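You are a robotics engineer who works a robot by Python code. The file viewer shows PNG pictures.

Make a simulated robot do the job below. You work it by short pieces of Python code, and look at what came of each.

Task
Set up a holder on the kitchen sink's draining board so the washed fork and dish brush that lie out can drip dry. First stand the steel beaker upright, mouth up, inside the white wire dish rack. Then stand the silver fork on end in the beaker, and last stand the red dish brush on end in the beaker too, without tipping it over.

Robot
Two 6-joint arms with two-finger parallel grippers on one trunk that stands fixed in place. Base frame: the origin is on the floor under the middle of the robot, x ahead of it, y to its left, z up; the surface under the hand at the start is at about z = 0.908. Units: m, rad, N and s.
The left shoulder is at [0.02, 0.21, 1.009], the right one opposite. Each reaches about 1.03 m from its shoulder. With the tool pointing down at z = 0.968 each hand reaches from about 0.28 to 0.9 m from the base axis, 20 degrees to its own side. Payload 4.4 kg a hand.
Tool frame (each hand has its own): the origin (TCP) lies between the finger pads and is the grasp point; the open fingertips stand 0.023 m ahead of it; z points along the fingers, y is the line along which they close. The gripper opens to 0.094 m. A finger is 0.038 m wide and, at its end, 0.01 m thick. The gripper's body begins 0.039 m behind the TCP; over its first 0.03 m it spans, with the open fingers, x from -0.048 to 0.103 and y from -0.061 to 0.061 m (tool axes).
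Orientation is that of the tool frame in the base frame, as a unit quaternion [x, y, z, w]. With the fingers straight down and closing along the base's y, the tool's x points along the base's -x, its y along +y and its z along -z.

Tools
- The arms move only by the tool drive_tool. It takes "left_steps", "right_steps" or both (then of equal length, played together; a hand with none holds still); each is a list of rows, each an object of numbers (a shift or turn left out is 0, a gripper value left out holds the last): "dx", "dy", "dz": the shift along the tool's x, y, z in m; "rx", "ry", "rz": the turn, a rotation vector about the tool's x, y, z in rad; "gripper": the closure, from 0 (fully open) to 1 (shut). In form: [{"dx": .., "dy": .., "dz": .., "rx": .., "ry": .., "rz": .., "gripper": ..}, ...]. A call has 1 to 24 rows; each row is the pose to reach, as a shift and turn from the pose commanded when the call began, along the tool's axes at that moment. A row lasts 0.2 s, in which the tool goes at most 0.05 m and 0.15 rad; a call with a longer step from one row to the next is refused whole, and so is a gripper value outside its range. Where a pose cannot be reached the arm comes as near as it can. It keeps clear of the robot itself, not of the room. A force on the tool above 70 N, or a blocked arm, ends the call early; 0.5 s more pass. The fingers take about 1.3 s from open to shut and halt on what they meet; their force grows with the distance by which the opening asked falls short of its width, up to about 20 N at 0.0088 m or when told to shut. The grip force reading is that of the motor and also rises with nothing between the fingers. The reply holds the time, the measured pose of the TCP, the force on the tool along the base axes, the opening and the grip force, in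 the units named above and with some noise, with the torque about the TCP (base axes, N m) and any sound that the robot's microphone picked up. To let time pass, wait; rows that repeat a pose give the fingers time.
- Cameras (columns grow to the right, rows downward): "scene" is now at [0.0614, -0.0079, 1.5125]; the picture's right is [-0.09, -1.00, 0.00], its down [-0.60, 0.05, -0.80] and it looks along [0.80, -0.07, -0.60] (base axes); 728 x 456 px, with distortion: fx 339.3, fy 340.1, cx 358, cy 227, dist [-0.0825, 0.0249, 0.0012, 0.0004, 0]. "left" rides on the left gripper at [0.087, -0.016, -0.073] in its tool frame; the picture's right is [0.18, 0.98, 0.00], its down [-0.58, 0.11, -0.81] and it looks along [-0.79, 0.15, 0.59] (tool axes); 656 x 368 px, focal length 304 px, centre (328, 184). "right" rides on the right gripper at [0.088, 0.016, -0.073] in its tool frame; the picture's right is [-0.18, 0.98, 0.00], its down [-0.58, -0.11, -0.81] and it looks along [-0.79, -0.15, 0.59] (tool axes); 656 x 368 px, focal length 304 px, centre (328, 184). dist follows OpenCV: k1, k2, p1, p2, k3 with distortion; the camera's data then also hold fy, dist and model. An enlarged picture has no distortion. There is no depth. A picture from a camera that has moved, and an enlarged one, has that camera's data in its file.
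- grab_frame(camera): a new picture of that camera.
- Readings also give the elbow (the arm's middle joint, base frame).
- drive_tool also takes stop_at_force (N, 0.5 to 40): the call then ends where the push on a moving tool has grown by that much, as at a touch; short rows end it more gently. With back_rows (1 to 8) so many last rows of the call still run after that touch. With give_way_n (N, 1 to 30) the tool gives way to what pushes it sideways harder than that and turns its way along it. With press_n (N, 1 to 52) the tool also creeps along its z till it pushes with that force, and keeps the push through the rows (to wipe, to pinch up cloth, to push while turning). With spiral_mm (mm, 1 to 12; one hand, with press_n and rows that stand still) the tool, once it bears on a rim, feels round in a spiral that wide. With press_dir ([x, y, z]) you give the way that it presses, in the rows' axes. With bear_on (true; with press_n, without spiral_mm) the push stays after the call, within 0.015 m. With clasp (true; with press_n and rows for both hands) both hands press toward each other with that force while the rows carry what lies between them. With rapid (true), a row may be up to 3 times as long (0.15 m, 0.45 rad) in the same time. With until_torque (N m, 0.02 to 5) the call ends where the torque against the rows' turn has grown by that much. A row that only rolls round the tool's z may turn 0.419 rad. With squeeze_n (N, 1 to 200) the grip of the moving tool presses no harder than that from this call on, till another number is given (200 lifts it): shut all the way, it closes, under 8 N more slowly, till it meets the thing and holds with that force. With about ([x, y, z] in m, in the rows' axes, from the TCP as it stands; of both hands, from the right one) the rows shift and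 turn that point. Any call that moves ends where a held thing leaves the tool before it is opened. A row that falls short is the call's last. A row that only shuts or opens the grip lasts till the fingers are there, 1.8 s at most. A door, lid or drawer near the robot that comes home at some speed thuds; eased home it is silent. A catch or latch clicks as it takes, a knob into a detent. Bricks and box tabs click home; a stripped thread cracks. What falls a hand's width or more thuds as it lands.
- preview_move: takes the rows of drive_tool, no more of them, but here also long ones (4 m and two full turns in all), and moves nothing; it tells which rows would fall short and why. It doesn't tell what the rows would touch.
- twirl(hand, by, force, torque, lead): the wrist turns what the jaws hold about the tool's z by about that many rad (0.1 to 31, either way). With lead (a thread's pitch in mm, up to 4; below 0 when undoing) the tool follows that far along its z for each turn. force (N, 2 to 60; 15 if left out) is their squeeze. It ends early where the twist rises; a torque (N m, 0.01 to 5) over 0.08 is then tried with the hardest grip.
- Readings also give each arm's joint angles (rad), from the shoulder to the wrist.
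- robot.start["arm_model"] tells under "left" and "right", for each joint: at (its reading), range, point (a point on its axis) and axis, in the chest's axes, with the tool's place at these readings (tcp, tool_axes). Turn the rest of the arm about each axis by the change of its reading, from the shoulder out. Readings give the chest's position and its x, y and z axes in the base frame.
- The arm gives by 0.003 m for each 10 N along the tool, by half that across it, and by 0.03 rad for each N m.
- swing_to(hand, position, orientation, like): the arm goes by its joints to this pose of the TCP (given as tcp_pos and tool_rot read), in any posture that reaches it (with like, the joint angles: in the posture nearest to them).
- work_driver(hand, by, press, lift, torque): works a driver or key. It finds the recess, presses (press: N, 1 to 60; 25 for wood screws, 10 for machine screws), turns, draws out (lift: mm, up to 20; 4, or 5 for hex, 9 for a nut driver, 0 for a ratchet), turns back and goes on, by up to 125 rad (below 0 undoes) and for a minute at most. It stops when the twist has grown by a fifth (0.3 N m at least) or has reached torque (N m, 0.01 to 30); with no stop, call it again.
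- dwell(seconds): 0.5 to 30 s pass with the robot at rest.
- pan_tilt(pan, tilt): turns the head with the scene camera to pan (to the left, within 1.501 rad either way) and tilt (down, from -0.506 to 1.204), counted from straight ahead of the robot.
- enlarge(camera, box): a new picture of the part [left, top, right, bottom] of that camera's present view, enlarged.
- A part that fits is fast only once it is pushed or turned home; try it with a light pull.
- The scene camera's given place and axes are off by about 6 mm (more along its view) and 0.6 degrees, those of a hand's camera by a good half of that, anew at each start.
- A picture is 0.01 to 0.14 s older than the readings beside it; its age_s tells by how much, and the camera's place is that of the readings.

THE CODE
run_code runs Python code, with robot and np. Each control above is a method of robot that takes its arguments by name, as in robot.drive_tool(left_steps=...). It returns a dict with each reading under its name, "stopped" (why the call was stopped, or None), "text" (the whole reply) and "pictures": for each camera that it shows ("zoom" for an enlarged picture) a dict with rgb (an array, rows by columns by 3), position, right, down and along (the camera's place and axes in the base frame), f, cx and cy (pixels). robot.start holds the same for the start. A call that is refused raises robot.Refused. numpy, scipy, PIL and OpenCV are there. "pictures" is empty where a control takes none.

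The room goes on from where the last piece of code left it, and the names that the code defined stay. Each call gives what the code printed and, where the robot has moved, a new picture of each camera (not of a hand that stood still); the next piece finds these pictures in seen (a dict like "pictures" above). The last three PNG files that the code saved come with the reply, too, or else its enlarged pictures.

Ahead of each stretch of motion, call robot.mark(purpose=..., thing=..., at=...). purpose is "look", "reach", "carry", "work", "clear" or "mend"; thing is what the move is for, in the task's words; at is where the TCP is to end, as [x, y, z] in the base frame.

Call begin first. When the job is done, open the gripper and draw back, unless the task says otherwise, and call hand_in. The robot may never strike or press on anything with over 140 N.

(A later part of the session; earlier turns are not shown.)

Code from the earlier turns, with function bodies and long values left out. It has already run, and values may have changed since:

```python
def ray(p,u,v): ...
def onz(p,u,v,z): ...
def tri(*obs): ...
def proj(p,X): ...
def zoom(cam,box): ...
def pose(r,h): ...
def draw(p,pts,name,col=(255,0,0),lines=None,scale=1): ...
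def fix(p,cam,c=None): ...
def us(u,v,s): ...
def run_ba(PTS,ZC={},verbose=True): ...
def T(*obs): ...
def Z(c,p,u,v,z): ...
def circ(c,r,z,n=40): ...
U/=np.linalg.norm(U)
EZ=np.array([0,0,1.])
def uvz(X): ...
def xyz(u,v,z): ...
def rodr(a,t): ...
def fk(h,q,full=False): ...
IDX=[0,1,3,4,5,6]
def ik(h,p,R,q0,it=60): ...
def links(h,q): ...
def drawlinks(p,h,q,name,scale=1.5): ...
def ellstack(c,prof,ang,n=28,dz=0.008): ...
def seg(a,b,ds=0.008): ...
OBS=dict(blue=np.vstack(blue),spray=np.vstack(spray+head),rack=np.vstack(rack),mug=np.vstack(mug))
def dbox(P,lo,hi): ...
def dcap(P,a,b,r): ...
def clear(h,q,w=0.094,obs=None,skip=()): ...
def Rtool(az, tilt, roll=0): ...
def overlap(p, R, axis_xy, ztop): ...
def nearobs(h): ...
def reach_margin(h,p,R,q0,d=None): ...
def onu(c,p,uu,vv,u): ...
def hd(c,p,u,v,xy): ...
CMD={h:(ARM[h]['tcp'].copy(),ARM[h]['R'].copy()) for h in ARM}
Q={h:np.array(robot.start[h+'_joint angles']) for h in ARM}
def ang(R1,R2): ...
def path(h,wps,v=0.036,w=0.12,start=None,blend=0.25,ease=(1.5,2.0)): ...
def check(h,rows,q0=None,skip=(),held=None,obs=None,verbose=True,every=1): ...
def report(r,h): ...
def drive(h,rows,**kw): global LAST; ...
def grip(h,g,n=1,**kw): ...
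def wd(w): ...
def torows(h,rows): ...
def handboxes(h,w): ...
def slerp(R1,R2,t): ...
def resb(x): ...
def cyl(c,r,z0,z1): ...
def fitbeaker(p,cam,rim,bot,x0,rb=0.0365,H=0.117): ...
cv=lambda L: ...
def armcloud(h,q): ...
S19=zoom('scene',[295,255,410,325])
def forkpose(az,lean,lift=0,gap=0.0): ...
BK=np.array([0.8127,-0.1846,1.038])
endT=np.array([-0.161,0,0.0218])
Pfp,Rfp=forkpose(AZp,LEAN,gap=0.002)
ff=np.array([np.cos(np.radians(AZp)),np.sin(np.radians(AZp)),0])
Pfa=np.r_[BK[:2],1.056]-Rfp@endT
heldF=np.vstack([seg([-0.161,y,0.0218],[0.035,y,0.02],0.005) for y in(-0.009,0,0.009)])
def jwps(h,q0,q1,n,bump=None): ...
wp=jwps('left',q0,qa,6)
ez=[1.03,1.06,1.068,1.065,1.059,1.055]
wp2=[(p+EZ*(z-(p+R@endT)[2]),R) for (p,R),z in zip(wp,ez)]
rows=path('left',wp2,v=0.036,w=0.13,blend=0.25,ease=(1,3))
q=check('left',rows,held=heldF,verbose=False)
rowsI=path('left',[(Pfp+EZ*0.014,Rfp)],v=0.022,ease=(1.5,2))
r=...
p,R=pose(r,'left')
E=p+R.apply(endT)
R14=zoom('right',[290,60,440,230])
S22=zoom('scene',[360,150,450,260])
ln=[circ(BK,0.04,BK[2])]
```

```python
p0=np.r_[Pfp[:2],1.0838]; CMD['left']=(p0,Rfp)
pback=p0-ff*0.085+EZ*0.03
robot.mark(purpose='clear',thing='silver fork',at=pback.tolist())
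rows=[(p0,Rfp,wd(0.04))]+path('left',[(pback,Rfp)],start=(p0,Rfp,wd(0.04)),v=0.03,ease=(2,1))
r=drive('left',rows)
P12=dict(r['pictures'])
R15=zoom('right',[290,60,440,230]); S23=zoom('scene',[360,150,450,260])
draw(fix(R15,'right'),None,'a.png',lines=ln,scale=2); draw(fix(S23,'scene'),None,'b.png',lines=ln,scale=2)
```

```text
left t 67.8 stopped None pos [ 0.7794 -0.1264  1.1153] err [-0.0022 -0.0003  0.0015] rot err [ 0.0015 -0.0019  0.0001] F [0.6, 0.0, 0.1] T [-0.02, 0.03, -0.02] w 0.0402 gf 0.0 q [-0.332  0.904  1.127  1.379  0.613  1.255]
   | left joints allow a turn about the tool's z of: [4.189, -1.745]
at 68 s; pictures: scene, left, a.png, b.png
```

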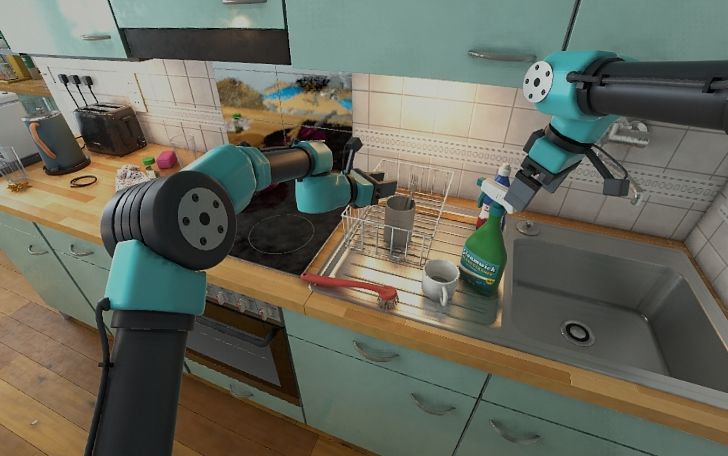

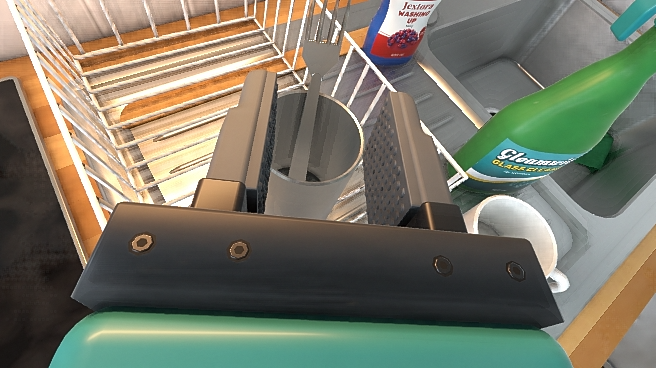

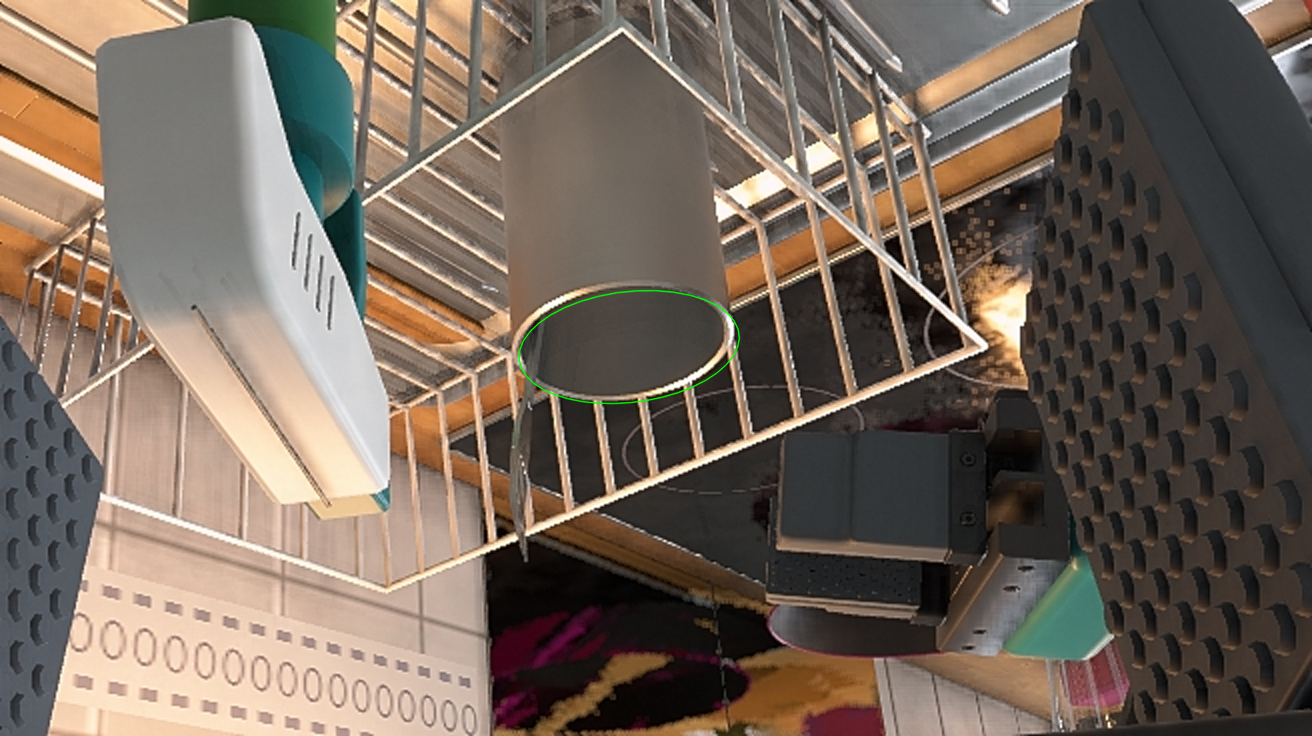

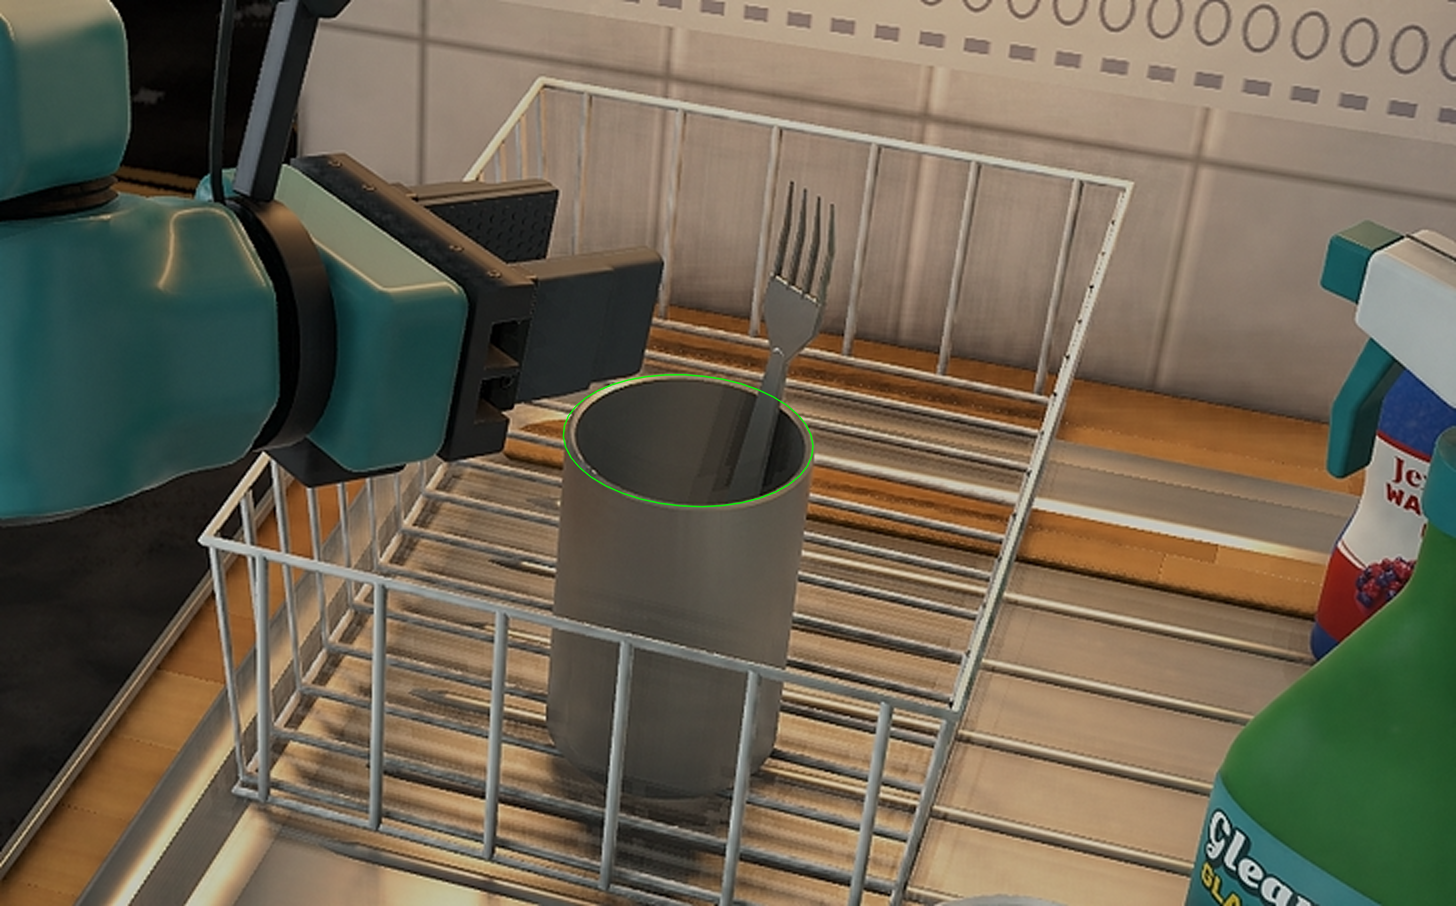

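```python
R16=zoom('right',[455,0,575,90]); draw(fix(R16,'right'),None,'a.png',scale=1.5)
L6=zoom('left',[240,40,400,220]); draw(fix(L6,'left'),[E],'b.png',lines=[circ(BK,0.04,BK[2]),circ(BK,0.037,0.922)],scale=2)
forkP=np.vstack([seg(E+np.cross(EZ,ff)*y,E+np.cross(EZ,ff)*y*1.5+0.195*(EZ*np.cos(0.19)+ff*np.sin(0.19)),0.005) for y in(-0.008,0,0.008)])
OBS['fork']=forkP
for tau in (0,5,10,15):
    Rg=Rtool(63.8,tau,0); Pg=xyz(0.578,0.207,0.946)
    q,e=ik('left',Pg,Rg,[-0.5,0.7,0,1.6,-0.3,0.9,1.7]); print(tau,q[IDX].round(2),e,clear('left',q,w=0.05)[:4])
```

```text
0 [-0.57  0.87  1.63 -0.39  0.87  1.97] 2.408089640524423e-07 [(0.0249, 'mug', 'cam'), (0.0484, 'mug', 'brk'), (0.0894, 'mug', 'body'), (0.0911, 'mug', 'rail')]
5 [-0.59  0.88  1.65 -0.49  0.89  2.06] 6.6772714373329475e-06 [(0.0192, 'mug', 'cam'), (0.0392, 'mug', 'brk'), (0.084, 'mug', 'body'), (0.0869, 'mug', 'rail')]
10 [-0.6   0.89  1.67 -0.59  0.91  2.15] 1.9089606538752485e-08 [(0.015, 'mug', 'cam'), (0.031, 'mug', 'brk'), (0.0787, 'mug', 'body'), (0.0818, 'mug', 'rail')]
15 [-0.62  0.9   1.69 -0.68  0.95  2.23] 2.668315551819144e-07 [(0.0096, 'mug', 'cam'), (0.0247, 'mug', 'brk'), (0.0728, 'mug', 'body'), (0.076, 'mug', 'rail')]
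at 68 s; pictures: a.png, b.png
```

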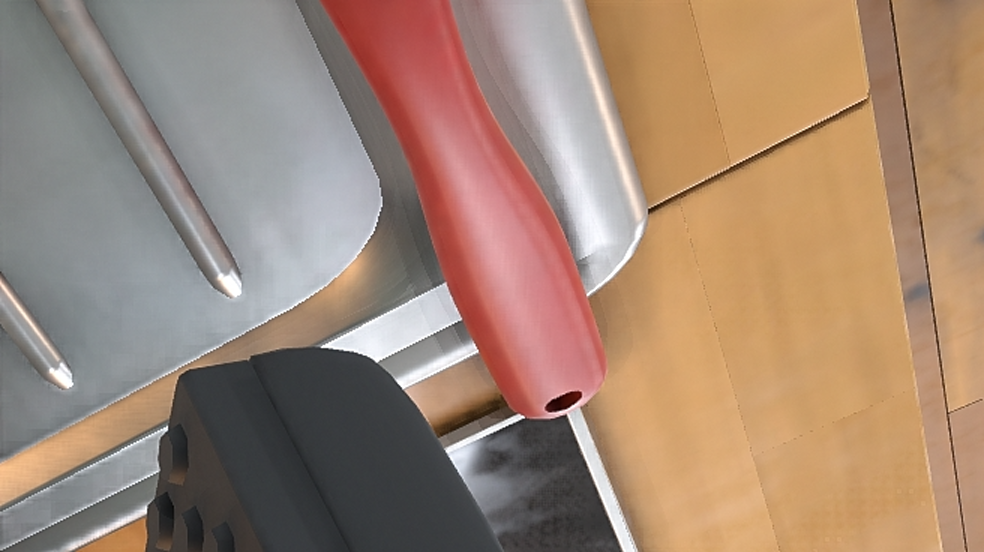

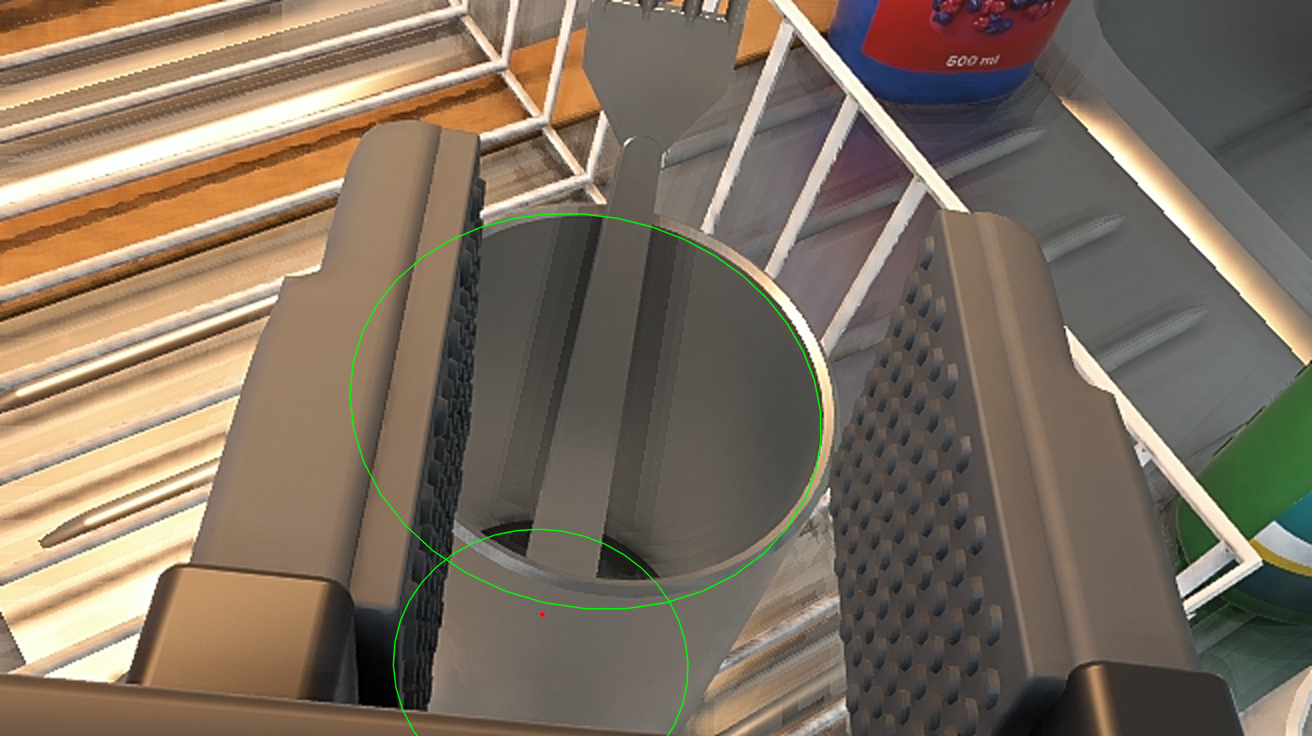

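```python
X,e=T(('scene',S19,*us(127,254,2)),('right',R16,*us(563,402,1.5))); print('hole',X,uvz(X),e)
# handle centre line: intersect scene centre rays with the plane of the right camera's centre line
o1,d1=ray(fix(R16,'right'),*us(552,390,1.5)); _,d2=ray(fix(R16,'right'),*us(388,0,1.5)); nrm=np.cross(d1,d2)
for u,v in [(100,282),(300,320),(450,342),(600,362),(800,382)]:
    o,d=ray(fix(S19,'scene'),*us(u,v,2)); X=o+d*((o1-o)@nrm)/(d@nrm); print(uvz(X))
TAU=5; Rg=Rtool(63.8,TAU,0); Pg=xyz(0.578,0.208,0.946); Pgpre=Pg+EZ*0.06
qg,e=ik('left',Pgpre+EZ*0.02,Rg,[-0.5,0.7,0,1.6,-0.3,0.9,1.9])
q0,_=ik('left',*CMD['left'],Q['left'])
wp=jwps('left',q0,qg,5)
for w_ in wp: print(w_[0],uvz(w_[0]))
```

```text
hole [0.6832 0.0722 0.9243] [0.5813 0.3662 0.9243] [0.0006, 0.0006]
[0.5824 0.3743 0.9136]
[0.5823 0.3294 0.9192]
[0.5821 0.2968 0.925 ]
[0.582  0.2651 0.9313]
[0.5817 0.2244 0.9411]
[ 0.7245 -0.1416  1.0741] [0.7126 0.1926 1.0741]
[ 0.6749 -0.1367  1.0403] [0.6659 0.1751 1.0403]
[ 0.6382 -0.1166  1.0183] [0.6242 0.1769 1.0183]
[ 0.6173 -0.0903  1.0128] [0.5938 0.1913 1.0128]
[ 0.6105 -0.0684  1.026 ] [0.578 0.208 1.026]
at 68 s; pictures: none, as the robot has not moved
```

```python
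Pg=xyz(0.582,0.208,0.943); Pgpre=Pg+EZ*0.05
qg,e=ik('left',Pgpre+EZ*0.025,Rg,qg)
wp=jwps('left',q0,qg,5)
wp2=[(np.r_[p[:2],z],R,wd(0.046)) for (p,R),z in zip(wp,[1.098,1.078,1.056,1.036,1.014])]+[(Pgpre,Rg,wd(0.046))]
rows=path('left',wp2,v=0.038,w=0.135,blend=0.25,ease=(1.5,2.5))
print(len(rows)); q=check('left',rows,every=2)
ok=robot.preview_move(left_steps=torows('left',rows[:24]))['text']; print(ok)
```

```text
16
0 [ 0.774 -0.128  1.112] g0.57  [-0.34  0.9   1.13  1.32  0.63  1.29] dq0.06 [(0.052, 'beaker', 'f2'), (0.0534, 'beaker', 'f1')]
2 [ 0.733 -0.138  1.1  ] g0.52  [-0.39  0.87  1.18  1.02  0.7   1.45] dq0.15 [(0.0428, 'beaker', 'f2'), (0.0555, 'rack', 'f1')]
4 [ 0.695 -0.139  1.086] g0.51  [-0.44  0.84  1.24  0.74  0.78  1.58] dq0.14 [(0.0417, 'rack', 'f2'), (0.0528, 'rack', 'f2b')]
6 [ 0.664 -0.13   1.07 ] g0.51  [-0.49  0.82  1.29  0.48  0.87  1.68] dq0.13 [(0.0478, 'rack', 'f2'), (0.057, 'rack', 'f2b')]
8 [ 0.64  -0.114  1.054] g0.51  [-0.53  0.81  1.35  0.24  0.94  1.76] dq0.12 [(0.0687, 'rack', 'f2'), (0.0736, 'rack', 'f2b')]
10 [ 0.624 -0.096  1.039] g0.51  [-0.57  0.81  1.42 -0.01  1.    1.84] dq0.12 [(0.0863, 'mug', 'f2'), (0.0881, 'rack', 'f2')]
12 [ 0.617 -0.079  1.023] g0.51  [-0.6   0.81  1.51 -0.28  1.02  1.94] dq0.13 [(0.0954, 'mug', 'f2'), (0.0958, 'mug', 'cam')]
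14 [ 0.614 -0.07   1.   ] g0.51  [-0.61  0.83  1.58 -0.45  1.    2.01] dq0.05 [(0.0585, 'mug', 'cam'), (0.083, 'mug', 'brk')]
15 [ 0.614 -0.07   0.993] g0.51  [-0.61  0.84  1.59 -0.45  0.98  2.02] dq0.01 [(0.0516, 'mug', 'cam'), (0.0763, 'mug', 'brk')]
worst {'beaker': (0.0428, 'f2', 2), 'rack': (0.041, 'f2', 5), 'fork': (0.09, 'f2', 1), 'cup': (0.1363, 'wrist', 3), 'mug': (0.0516, 'cam', 15), 'spray': (0.1381, 'cam', 15), 'right': (0.1238, 'wrist', 13), 'pan': (0.3685, 'wrist', 0), 'blue': (0.3758, 'hand', 2), 'wall': (0.4034, 'hand', 0), 'tap': (0.5443, 'wrist', 15)}
every row is in reach
at 68 s; pictures: scene
```

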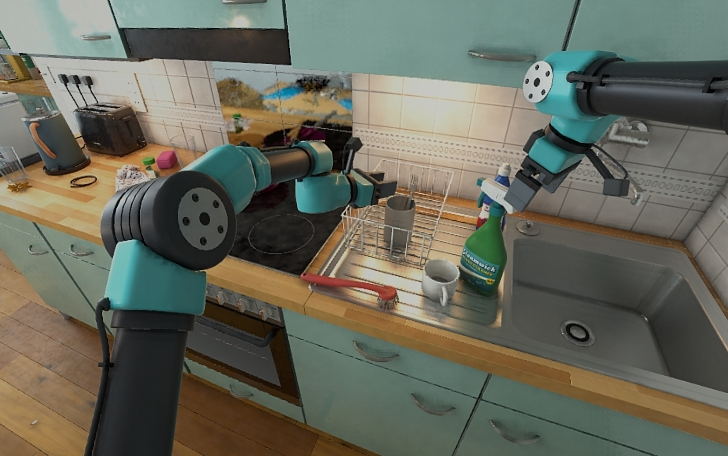

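```python
robot.mark(purpose='reach',thing='red dish brush',at=Pg.tolist())
r=drive('left',rows)
P13=dict(r['pictures'])
L7=zoom('left',[160,0,520,230])
draw(fix(L7,'left'),[Pg],'a.png',lines=[np.array([xyz(0.582,0.374,0.9136),xyz(0.582,0.265,0.931),xyz(0.582,0.224,0.941),xyz(0.582,0.195,0.944),xyz(0.582,0.17,0.944)])],scale=2)
```

```text
left t 71.5 stopped None pos [ 0.6134 -0.0703  0.9928] err [-0.0007 -0.0002 -0.0002] rot err [0.0022 0.0037 0.0032] F [0.8, 0.1, 0.7] T [-0.02, 0.02, 0.0] w 0.0462 gf 0.1 q [-0.607  0.836  1.592 -0.45   0.988  2.019]
   | left joints allow a turn about the tool's z of: [4.887, -0.873]
at 72 s; pictures: scene, left, a.png
```

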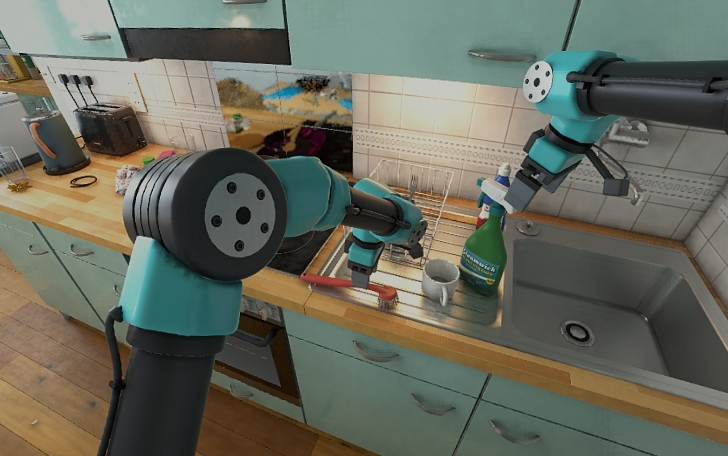

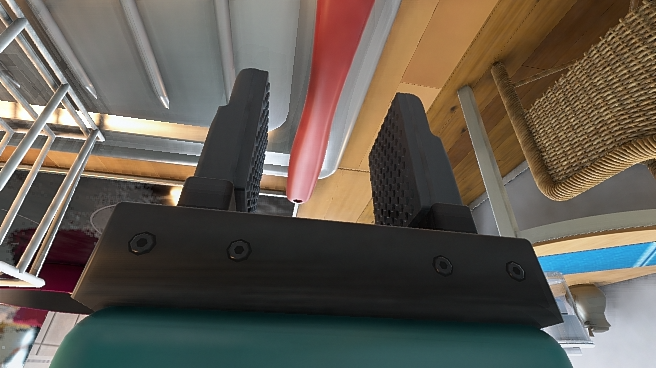

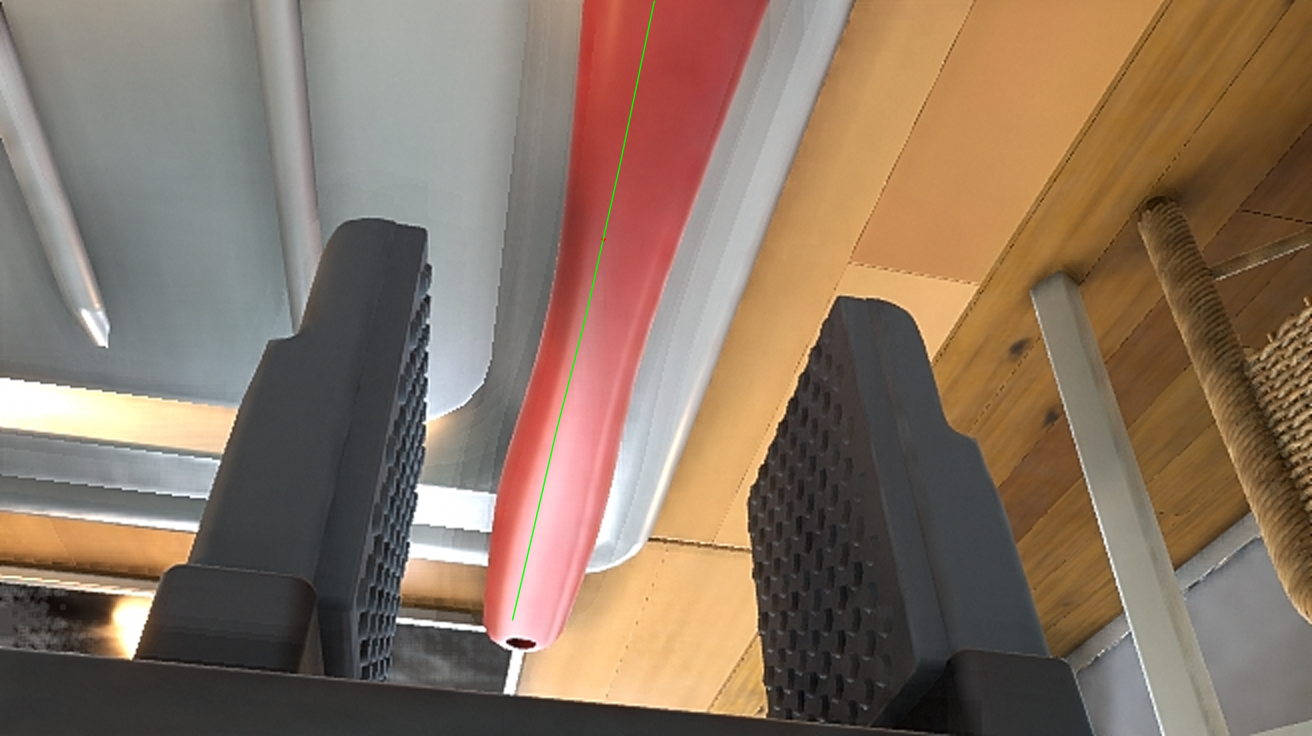

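```python
Pg=xyz(0.580,0.208,0.944)
rows=path('left',[(Pg,Rg,wd(0.04))],v=0.02,ease=(1,2))+[(Pg,Rg,1.0)]*2
r=drive('left',rows)
P14=dict(r['pictures'])
```

```text
left t 73.6 stopped None pos [ 0.6113 -0.0695  0.9436] err [-0.001  -0.0003 -0.0004] rot err [0.0005 0.0027 0.0004] F [-0.3, -0.1, 0.3] T [-0.02, 0.04, 0.0] w 0.0171 gf 19.6 q [-0.585  0.883  1.648 -0.494  0.888  2.061]
   | left joints allow a turn about the tool's z of: [5.061, -0.873]
at 74 s; pictures: scene, left
```

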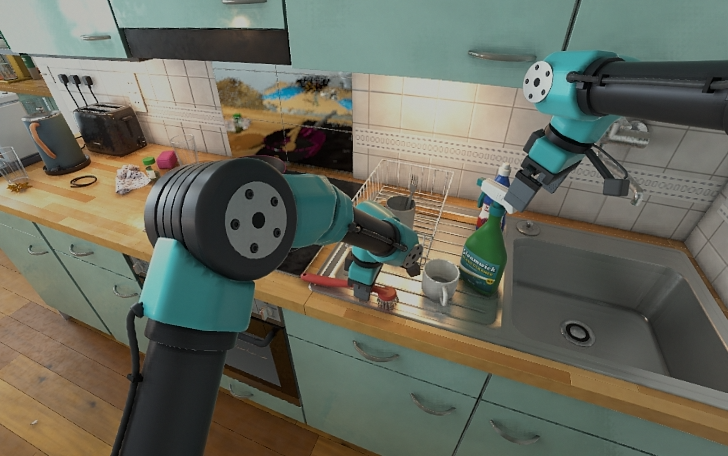

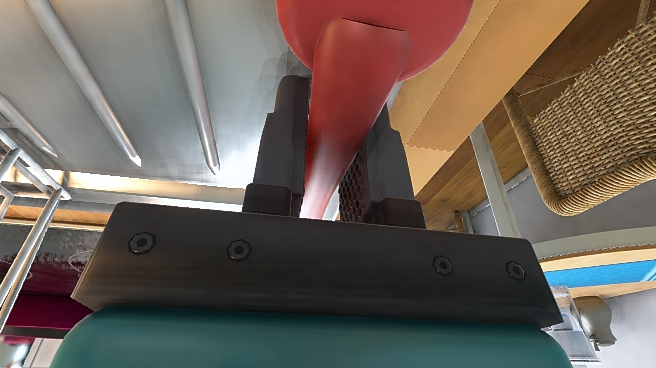

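```python
cl=np.array([xyz(0.580,v,z) for v,z in [(0.376,0.915),(0.329,0.920),(0.297,0.926),(0.265,0.9325),(0.224,0.942),(0.195,0.945),(0.17,0.944),(0.153,0.94)]])
clT=(cl-Pg)@Rg; endB=clT[0]; print(clT)
dense=np.vstack([seg(a,b,0.008) for a,b in zip(cl[:-1],cl[1:])])
an=np.linspace(0,2*np.pi,8,endpoint=False)
shaft=np.vstack([dense+0.012*np.cos(a)*U+0.009*np.sin(a)*EZ for a in an])
heldBr=(np.vstack([shaft,cyl(xyz(0.580,0.152,0),0.025,0.906,0.948)])-Pg)@Rg
AZq=-62; Rq=Rtool(AZq,85.5,180); fq=ff
ax=Rq@(clT[3]-clT[0]); print('lean',np.degrees(np.arctan2(ax@fq,ax[2])))
Eq=np.r_[BK[:2],0.922]-fq*0.007
Pq=Eq-Rq@endB; Pqa=Pq+EZ*(1.056-0.922)
print('radial along handle',[(round((Pq+Rq@c-BK)@fq,4),round((Pq+Rq@c)[2],3)) for c in clT])
robot.mark(purpose='carry',thing='red dish brush into the beaker',at=Pq.tolist())
r=drive('left',path('left',[(Pg+EZ*0.05,Rg)],v=0.024,ease=(2,0.5)))
q0,_=ik('left',*CMD['left'],Q['left']); qa,e=ik('left',Pqa,Rq,[-0.45,1.0,0,0.8,1.0,0.6,1.8]); print(qa,e)
wp=jwps('left',q0,qa,6)
for p,R in wp: print(uvz(p),uvz(p+R@endB))
```

```text
[[-0.1648  0.0001  0.0435]
 [-0.1184  0.      0.0345]
 [-0.0871  0.      0.0257]
 [-0.0558  0.      0.0164]
 [-0.0158  0.      0.0034]
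 [ 0.0129 -0.     -0.0021]
 [ 0.0379 -0.     -0.0033]
 [ 0.0551 -0.     -0.0008]]
lean -9.459373416514762
radial along handle [(np.float64(-0.007), np.float64(0.922)), (np.float64(-0.0124), np.float64(0.969)), (np.float64(-0.0187), np.float64(1.001)), (np.float64(-0.0255), np.float64(1.033)), (np.float64(-0.0353), np.float64(1.074)), (np.float64(-0.0386), np.float64(1.103)), (np.float64(-0.0378), np.float64(1.128)), (np.float64(-0.0339), np.float64(1.145))]
left t 74.9 stopped None pos [ 0.6119 -0.0694  0.9939] err [-0.0004 -0.0002 -0.0001] rot err [0.0022 0.0037 0.0032] F [-0.4, -0.3, -1.6] T [-0.02, 0.04, 0.02] w 0.0171 gf 19.7 q [-0.609  0.831  1.6   -0.45   0.986  2.021]
   | left joints allow a turn about the tool's z of: [4.887, -0.873]
[-0.4032  0.8951  0.      0.9233  1.2529  0.6204  1.5088] 3.38794185192587e-08
[0.6042 0.1934 1.0026] [0.5859 0.3468 0.9307]
[0.6367 0.1796 1.0238] [0.6086 0.3066 0.9136]
[0.6746 0.1718 1.0582] [0.647  0.2642 0.9177]
[0.714  0.1738 1.1047] [0.6967 0.228  0.944 ]
[0.7507 0.188  1.161 ] [0.7518 0.2044 0.9913]
[0.7804 0.2149 1.2237] [0.8051 0.197  1.056 ]
at 75 s; pictures: scene, left
```

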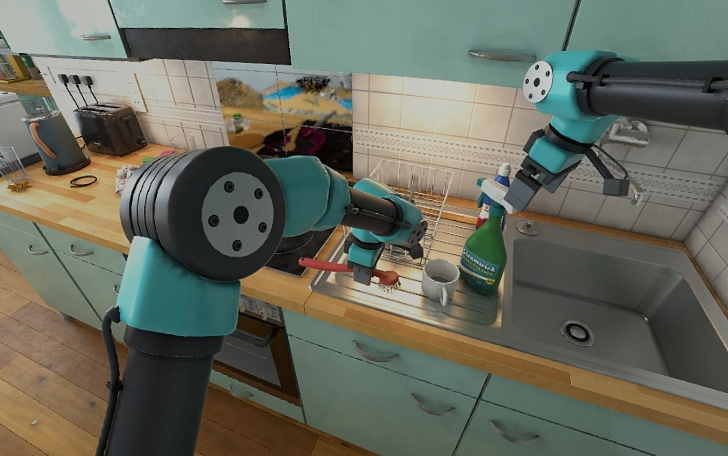

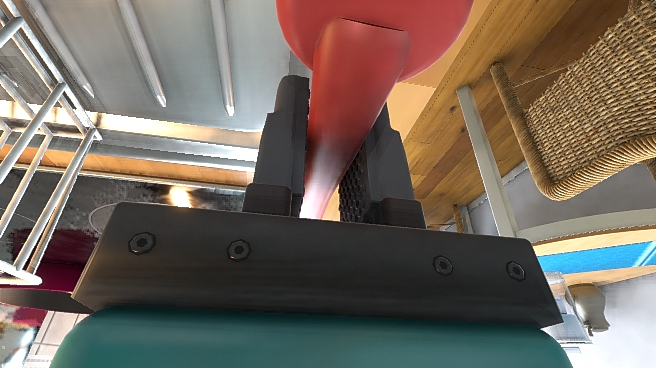

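```python
ez=[0.98,1.0,1.025,1.052,1.06,1.056]
wp2=[(p+EZ*(z-(p+R@endB)[2]),R) for (p,R),z in zip(wp,ez)]
rows=path('left',wp2,v=0.036,w=0.125,blend=0.25,ease=(1,3))
print(len(rows)); q=check('left',rows,held=heldBr,every=2)
rowsI=path('left',[(Pq,Rq)],start=(Pqa,Rq,1.0),v=0.02)
check('left',rowsI,q0=q,held=heldBr)
print(robot.preview_move(left_steps=torows('left',rows[::2]+[rows[-1],rowsI[-1]]))['text'])
```

```text
17
0 [ 0.615 -0.074  1.006] g1.00  [-0.61  0.82  1.56 -0.39  0.99  2.  ] dq0.06 [(0.0481, 'mug', 'held'), (0.0694, 'mug', 'cam')]
2 [ 0.629 -0.093  1.052] g1.00  [-0.59  0.8   1.43 -0.15  1.02  1.93] dq0.11 [(0.0516, 'mug', 'held'), (0.0888, 'rack', 'held')]
4 [ 0.646 -0.114  1.098] g1.00  [-0.58  0.79  1.29  0.05  1.03  1.91] dq0.10 [(0.0912, 'rack', 'held'), (0.0996, 'mug', 'held')]
6 [ 0.669 -0.134  1.143] g1.00  [-0.56  0.8   1.17  0.24  1.01  1.91] dq0.09 [(0.0827, 'rack', 'held'), (0.1, 'spray', 'held')]
8 [ 0.695 -0.149  1.184] g1.00  [-0.54  0.81  1.06  0.41  0.95  1.91] dq0.09 [(0.0542, 'rack', 'held'), (0.0629, 'cup', 'cam')]
10 [ 0.725 -0.159  1.214] g1.00  [-0.51  0.83  0.98  0.59  0.86  1.88] dq0.10 [(0.0323, 'cup', 'cam'), (0.0326, 'rack', 'held')]
12 [ 0.756 -0.161  1.227] g1.00  [-0.47  0.85  0.94  0.83  0.73  1.78] dq0.13 [(0.0182, 'cup', 'cam'), (0.0225, 'beaker', 'held')]
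14 [ 0.785 -0.154  1.225] g1.00  [-0.42  0.88  0.93  1.13  0.64  1.6 ] dq0.15 [(0.0209, 'beaker', 'held'), (0.0265, 'cup', 'cam')]
16 [ 0.795 -0.151  1.224] g1.00  [-0.4   0.9   0.92  1.25  0.62  1.51] dq0.03 [(0.0301, 'beaker', 'held'), (0.0317, 'cup', 'cam')]
worst {'mug': (0.0368, 'held', 1), 'rack': (0.0326, 'held', 10), 'right': (0.1259, 'wrist', 0), 'beaker': (0.0178, 'held', 13), 'spray': (0.0942, 'held', 7), 'fork': (0.0354, 'held', 16), 'cup': (0.0182, 'cam', 12), 'blue': (0.2483, 'held', 16), 'pan': (0.4136, 'wrist', 16), 'wall': (0.2936, 'held', 16), 'tap': (0.5471, 'wrist', 0)}
0 [ 0.795 -0.151  1.217] g1.00  [-0.4   0.9   0.93  1.27  0.62  1.49] dq0.02 [(0.0269, 'beaker', 'held'), (0.0342, 'fork', 'held')]
1 [ 0.795 -0.151  1.2  ] g1.00  [-0.39  0.91  0.96  1.32  0.62  1.43] dq0.06 [(0.0235, 'beaker', 'held'), (0.031, 'fork', 'held')]
2 [ 0.795 -0.151  1.182] g1.00  [-0.38  0.92  0.98  1.36  0.63  1.36] dq0.06 [(0.0215, 'beaker', 'held'), (0.0275, 'fork', 'held')]
3 [ 0.795 -0.151  1.163] g1.00  [-0.36  0.93  1.    1.41  0.63  1.3 ] dq0.06 [(0.0195, 'beaker', 'held'), (0.024, 'fork', 'held')]
4 [ 0.795 -0.151  1.145] g1.00  [-0.35  0.95  1.02  1.45  0.64  1.24] dq0.06 [(0.0161, 'beaker', 'held'), (0.0206, 'fork', 'held')]
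5 [ 0.795 -0.151  1.127] g1.00  [-0.34  0.96  1.04  1.49  0.64  1.19] dq0.06 [(0.013, 'beaker', 'held'), (0.0171, 'fork', 'held')]
6 [ 0.795 -0.151  1.108] g1.00  [-0.33  0.98  1.05  1.53  0.65  1.14] dq0.05 [(0.01, 'beaker', 'held'), (0.0136, 'fork', 'held')]
7 [ 0.795 -0.151  1.094] g1.00  [-0.32  0.99  1.06  1.55  0.66  1.1 ] dq0.04 [(0.0073, 'beaker', 'held'), (0.0112, 'fork', 'held')]
8 [ 0.795 -0.151  1.09 ] g1.00  [-0.32  1.    1.06  1.56  0.66  1.09] dq0.01 [(0.0067, 'beaker', 'held'), (0.0103, 'fork', 'held')]
worst {'beaker': (0.0067, 'held', 8), 'fork': (0.0103, 'held', 8), 'cup': (0.038, 'cam', 0), 'rack': (0.0276, 'body', 8), 'mug': (0.1406, 'body', 8), 'spray': (0.1603, 'held', 8), 'blue': (0.2472, 'held', 1), 'right': (0.2703, 'held', 0), 'wall': (0.2936, 'held', 1), 'pan': (0.3469, 'wrist', 8), 'tap': (0.5712, 'hand', 1)}
every row is in reach
at 75 s; pictures: scene
```

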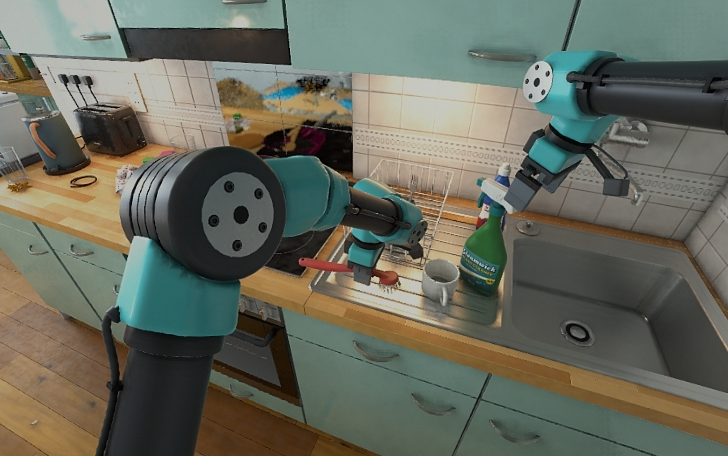

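```python
r=drive('left',rows)
P15=dict(r['pictures'])
p,R=pose(r,'left'); CL=p+R.apply(clT)
R17=zoom('right',[290,60,440,230]); S24=zoom('scene',[340,85,460,250])
draw(fix(R17,'right'),[CL[0]],'a.png',lines=[CL,circ(BK,0.04,BK[2])],scale=2); draw(fix(S24,'scene'),[CL[0]],'b.png',lines=[CL,circ(BK,0.04,BK[2])],scale=2)
```

```text
left t 78.8 stopped None pos [ 0.795  -0.1515  1.2226] err [-0.0002 -0.     -0.0011] rot err [-0.0018 -0.0016  0.0027] F [-1.3, -0.3, -0.2] T [0.01, 0.02, 0.02] w 0.0171 gf 19.6 q [-0.401  0.895  0.927  1.258  0.62   1.501]
   | left joints allow a turn about the tool's z of: [4.538, -1.396]
at 79 s; pictures: scene, left, a.png, b.png
```

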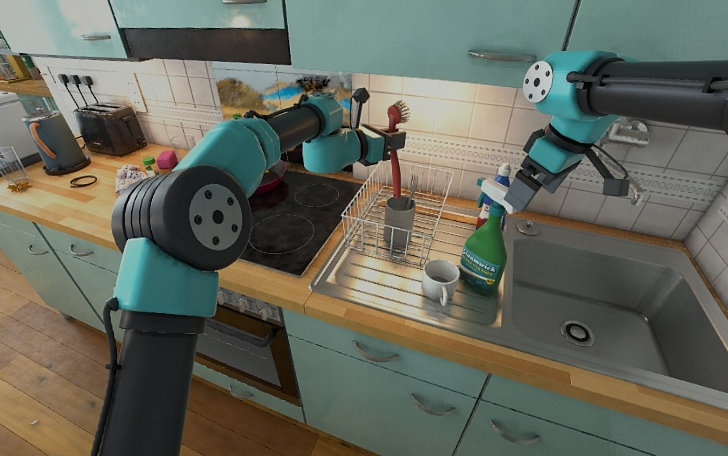

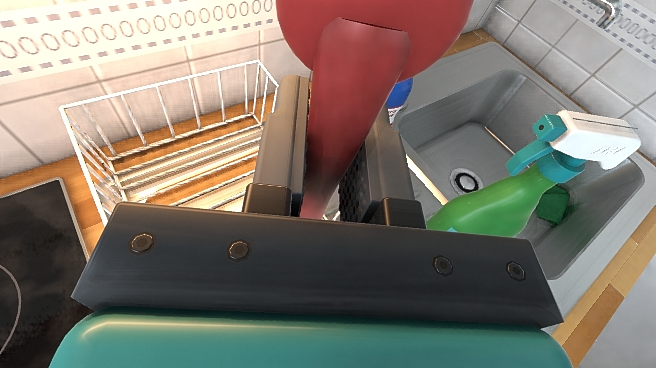

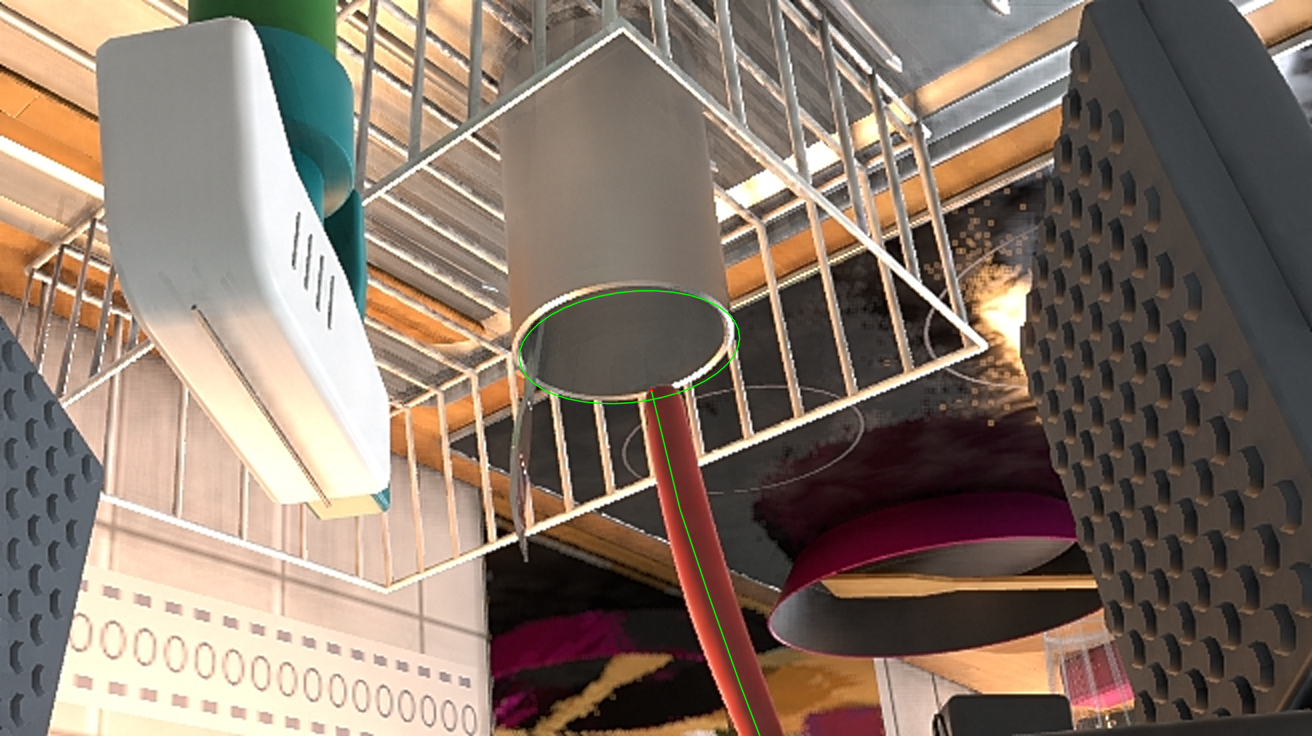

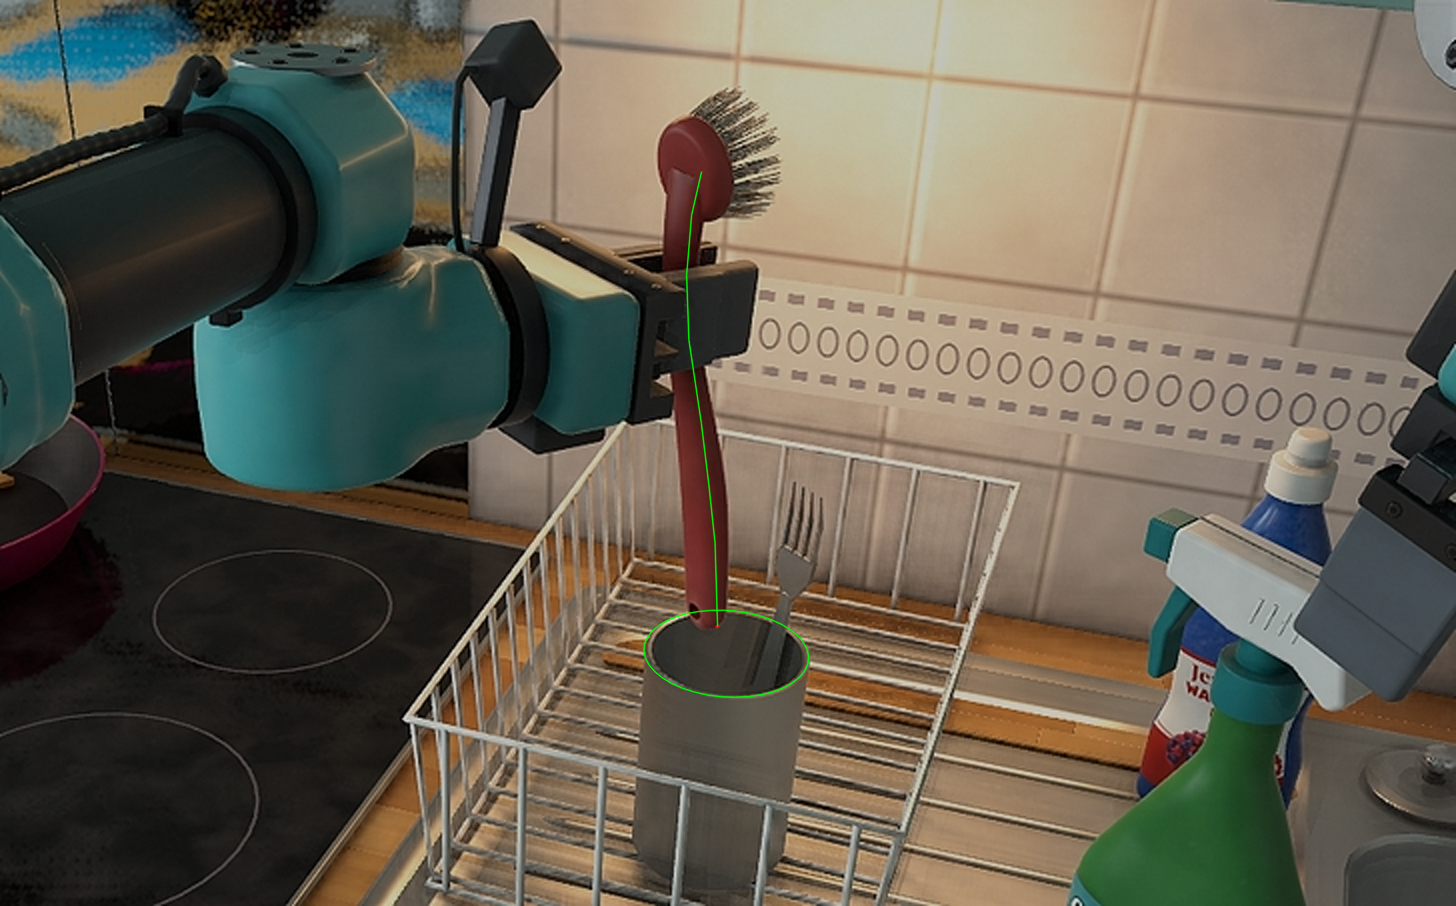

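```python
clT2=clT.copy(); clT2[:,2]-=np.array([0.0058,0.004,0.003,0.002,0.002,0.002,0.002,0.002]); endB=clT2[0]
Rq=Rtool(AZq,88,180)
Eq=np.r_[BK[:2],0.922]-fq*0.007; Pq=Eq-Rq@endB
print('radial along handle',[(round(float((Pq+Rq@c-BK)@fq),4),round(float((Pq+Rq@c)[2]),3)) for c in clT2])
rowsI=path('left',[(Pq+EZ*0.07+fq*0.001,Rq),(Pq+EZ*0.016,Rq)],v=0.02,ease=(1.5,2))
check('left',rowsI,verbose=False)
robot.mark(purpose='carry',thing='red dish brush into the beaker',at=Pq.tolist())
r=drive('left',rowsI)
if not r['stopped']:
    r=drive('left',[(Pq+EZ*z,Rq,1.0) for z in (0.012,0.008,0.005,0.002,0.0,-0.002,-0.004,-0.006,-0.008,-0.010)],stop_at_force=2)
p,R=pose(r,'left'); CL=p+R.apply(clT2); print('end',CL[0])
R18=zoom('right',[290,60,440,230]); S25=zoom('scene',[350,130,460,260])
draw(fix(R18,'right'),None,'a.png',lines=[circ(BK,0.04,BK[2])],scale=2); draw(fix(S25,'scene'),None,'b.png',lines=[circ(BK,0.04,BK[2])],scale=2)
```

```text
radial along handle [(-0.007, 0.922), (-0.0127, 0.969), (-0.0193, 1.0), (-0.0265, 1.032), (-0.0381, 1.072), (-0.0426, 1.101), (-0.0429, 1.126), (-0.0398, 1.143)]
worst {'cup': (0.0385, 'cam', 0), 'fork': (0.059, 'f1', 7), 'beaker': (0.0469, 'f1b', 7), 'rack': (0.0392, 'body', 7), 'spray': (0.1789, 'f1', 3), 'mug': (0.1455, 'body', 7), 'right': (0.2771, 'hand', 0), 'blue': (0.2663, 'f1', 7), 'wall': (0.3775, 'hand', 0), 'pan': (0.3485, 'wrist', 7), 'tap': (0.5715, 'hand', 0)}
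left t 80.6 stopped None pos [ 0.7932 -0.1491  1.103 ] err [-0.0013  0.0011 -0.001 ] rot err [ 0.0029  0.0013 -0.0029] F [-1.7, 0.6, -1.1] T [0.01, 0.0, -0.02] w 0.0171 gf 20.5 q [-0.312  0.986  1.068  1.606  0.688  1.054]
   | left joints allow a turn about the tool's z of: [4.014, -1.92]
left t 82.6 stopped stopped in row 7 (left hand): the force on the tool changed by as much as was asked; the commanded pose now lies on the row's line, as far along as the tool got pos [ 0.7939 -0.1505  1.0862] err [0. 0. 0.] rot err [0. 0. 0.] F [0.4, -0.8, 0.3] T [-0.05, -0.02, 0.0] w 0.0171 gf 20.1 q [-0.302  1.007  1.073  1.63   0.698  1.016]
   | left joints allow a turn about the tool's z of: [4.014, -1.92]
   | stopped in row 7 (left hand): the force on the tool changed by as much as was asked; the commanded pose now lies on the row's line, as far along as the tool got
end [ 0.8083 -0.1782  0.92  ]
at 83 s; pictures: scene, left, a.png, b.png
```

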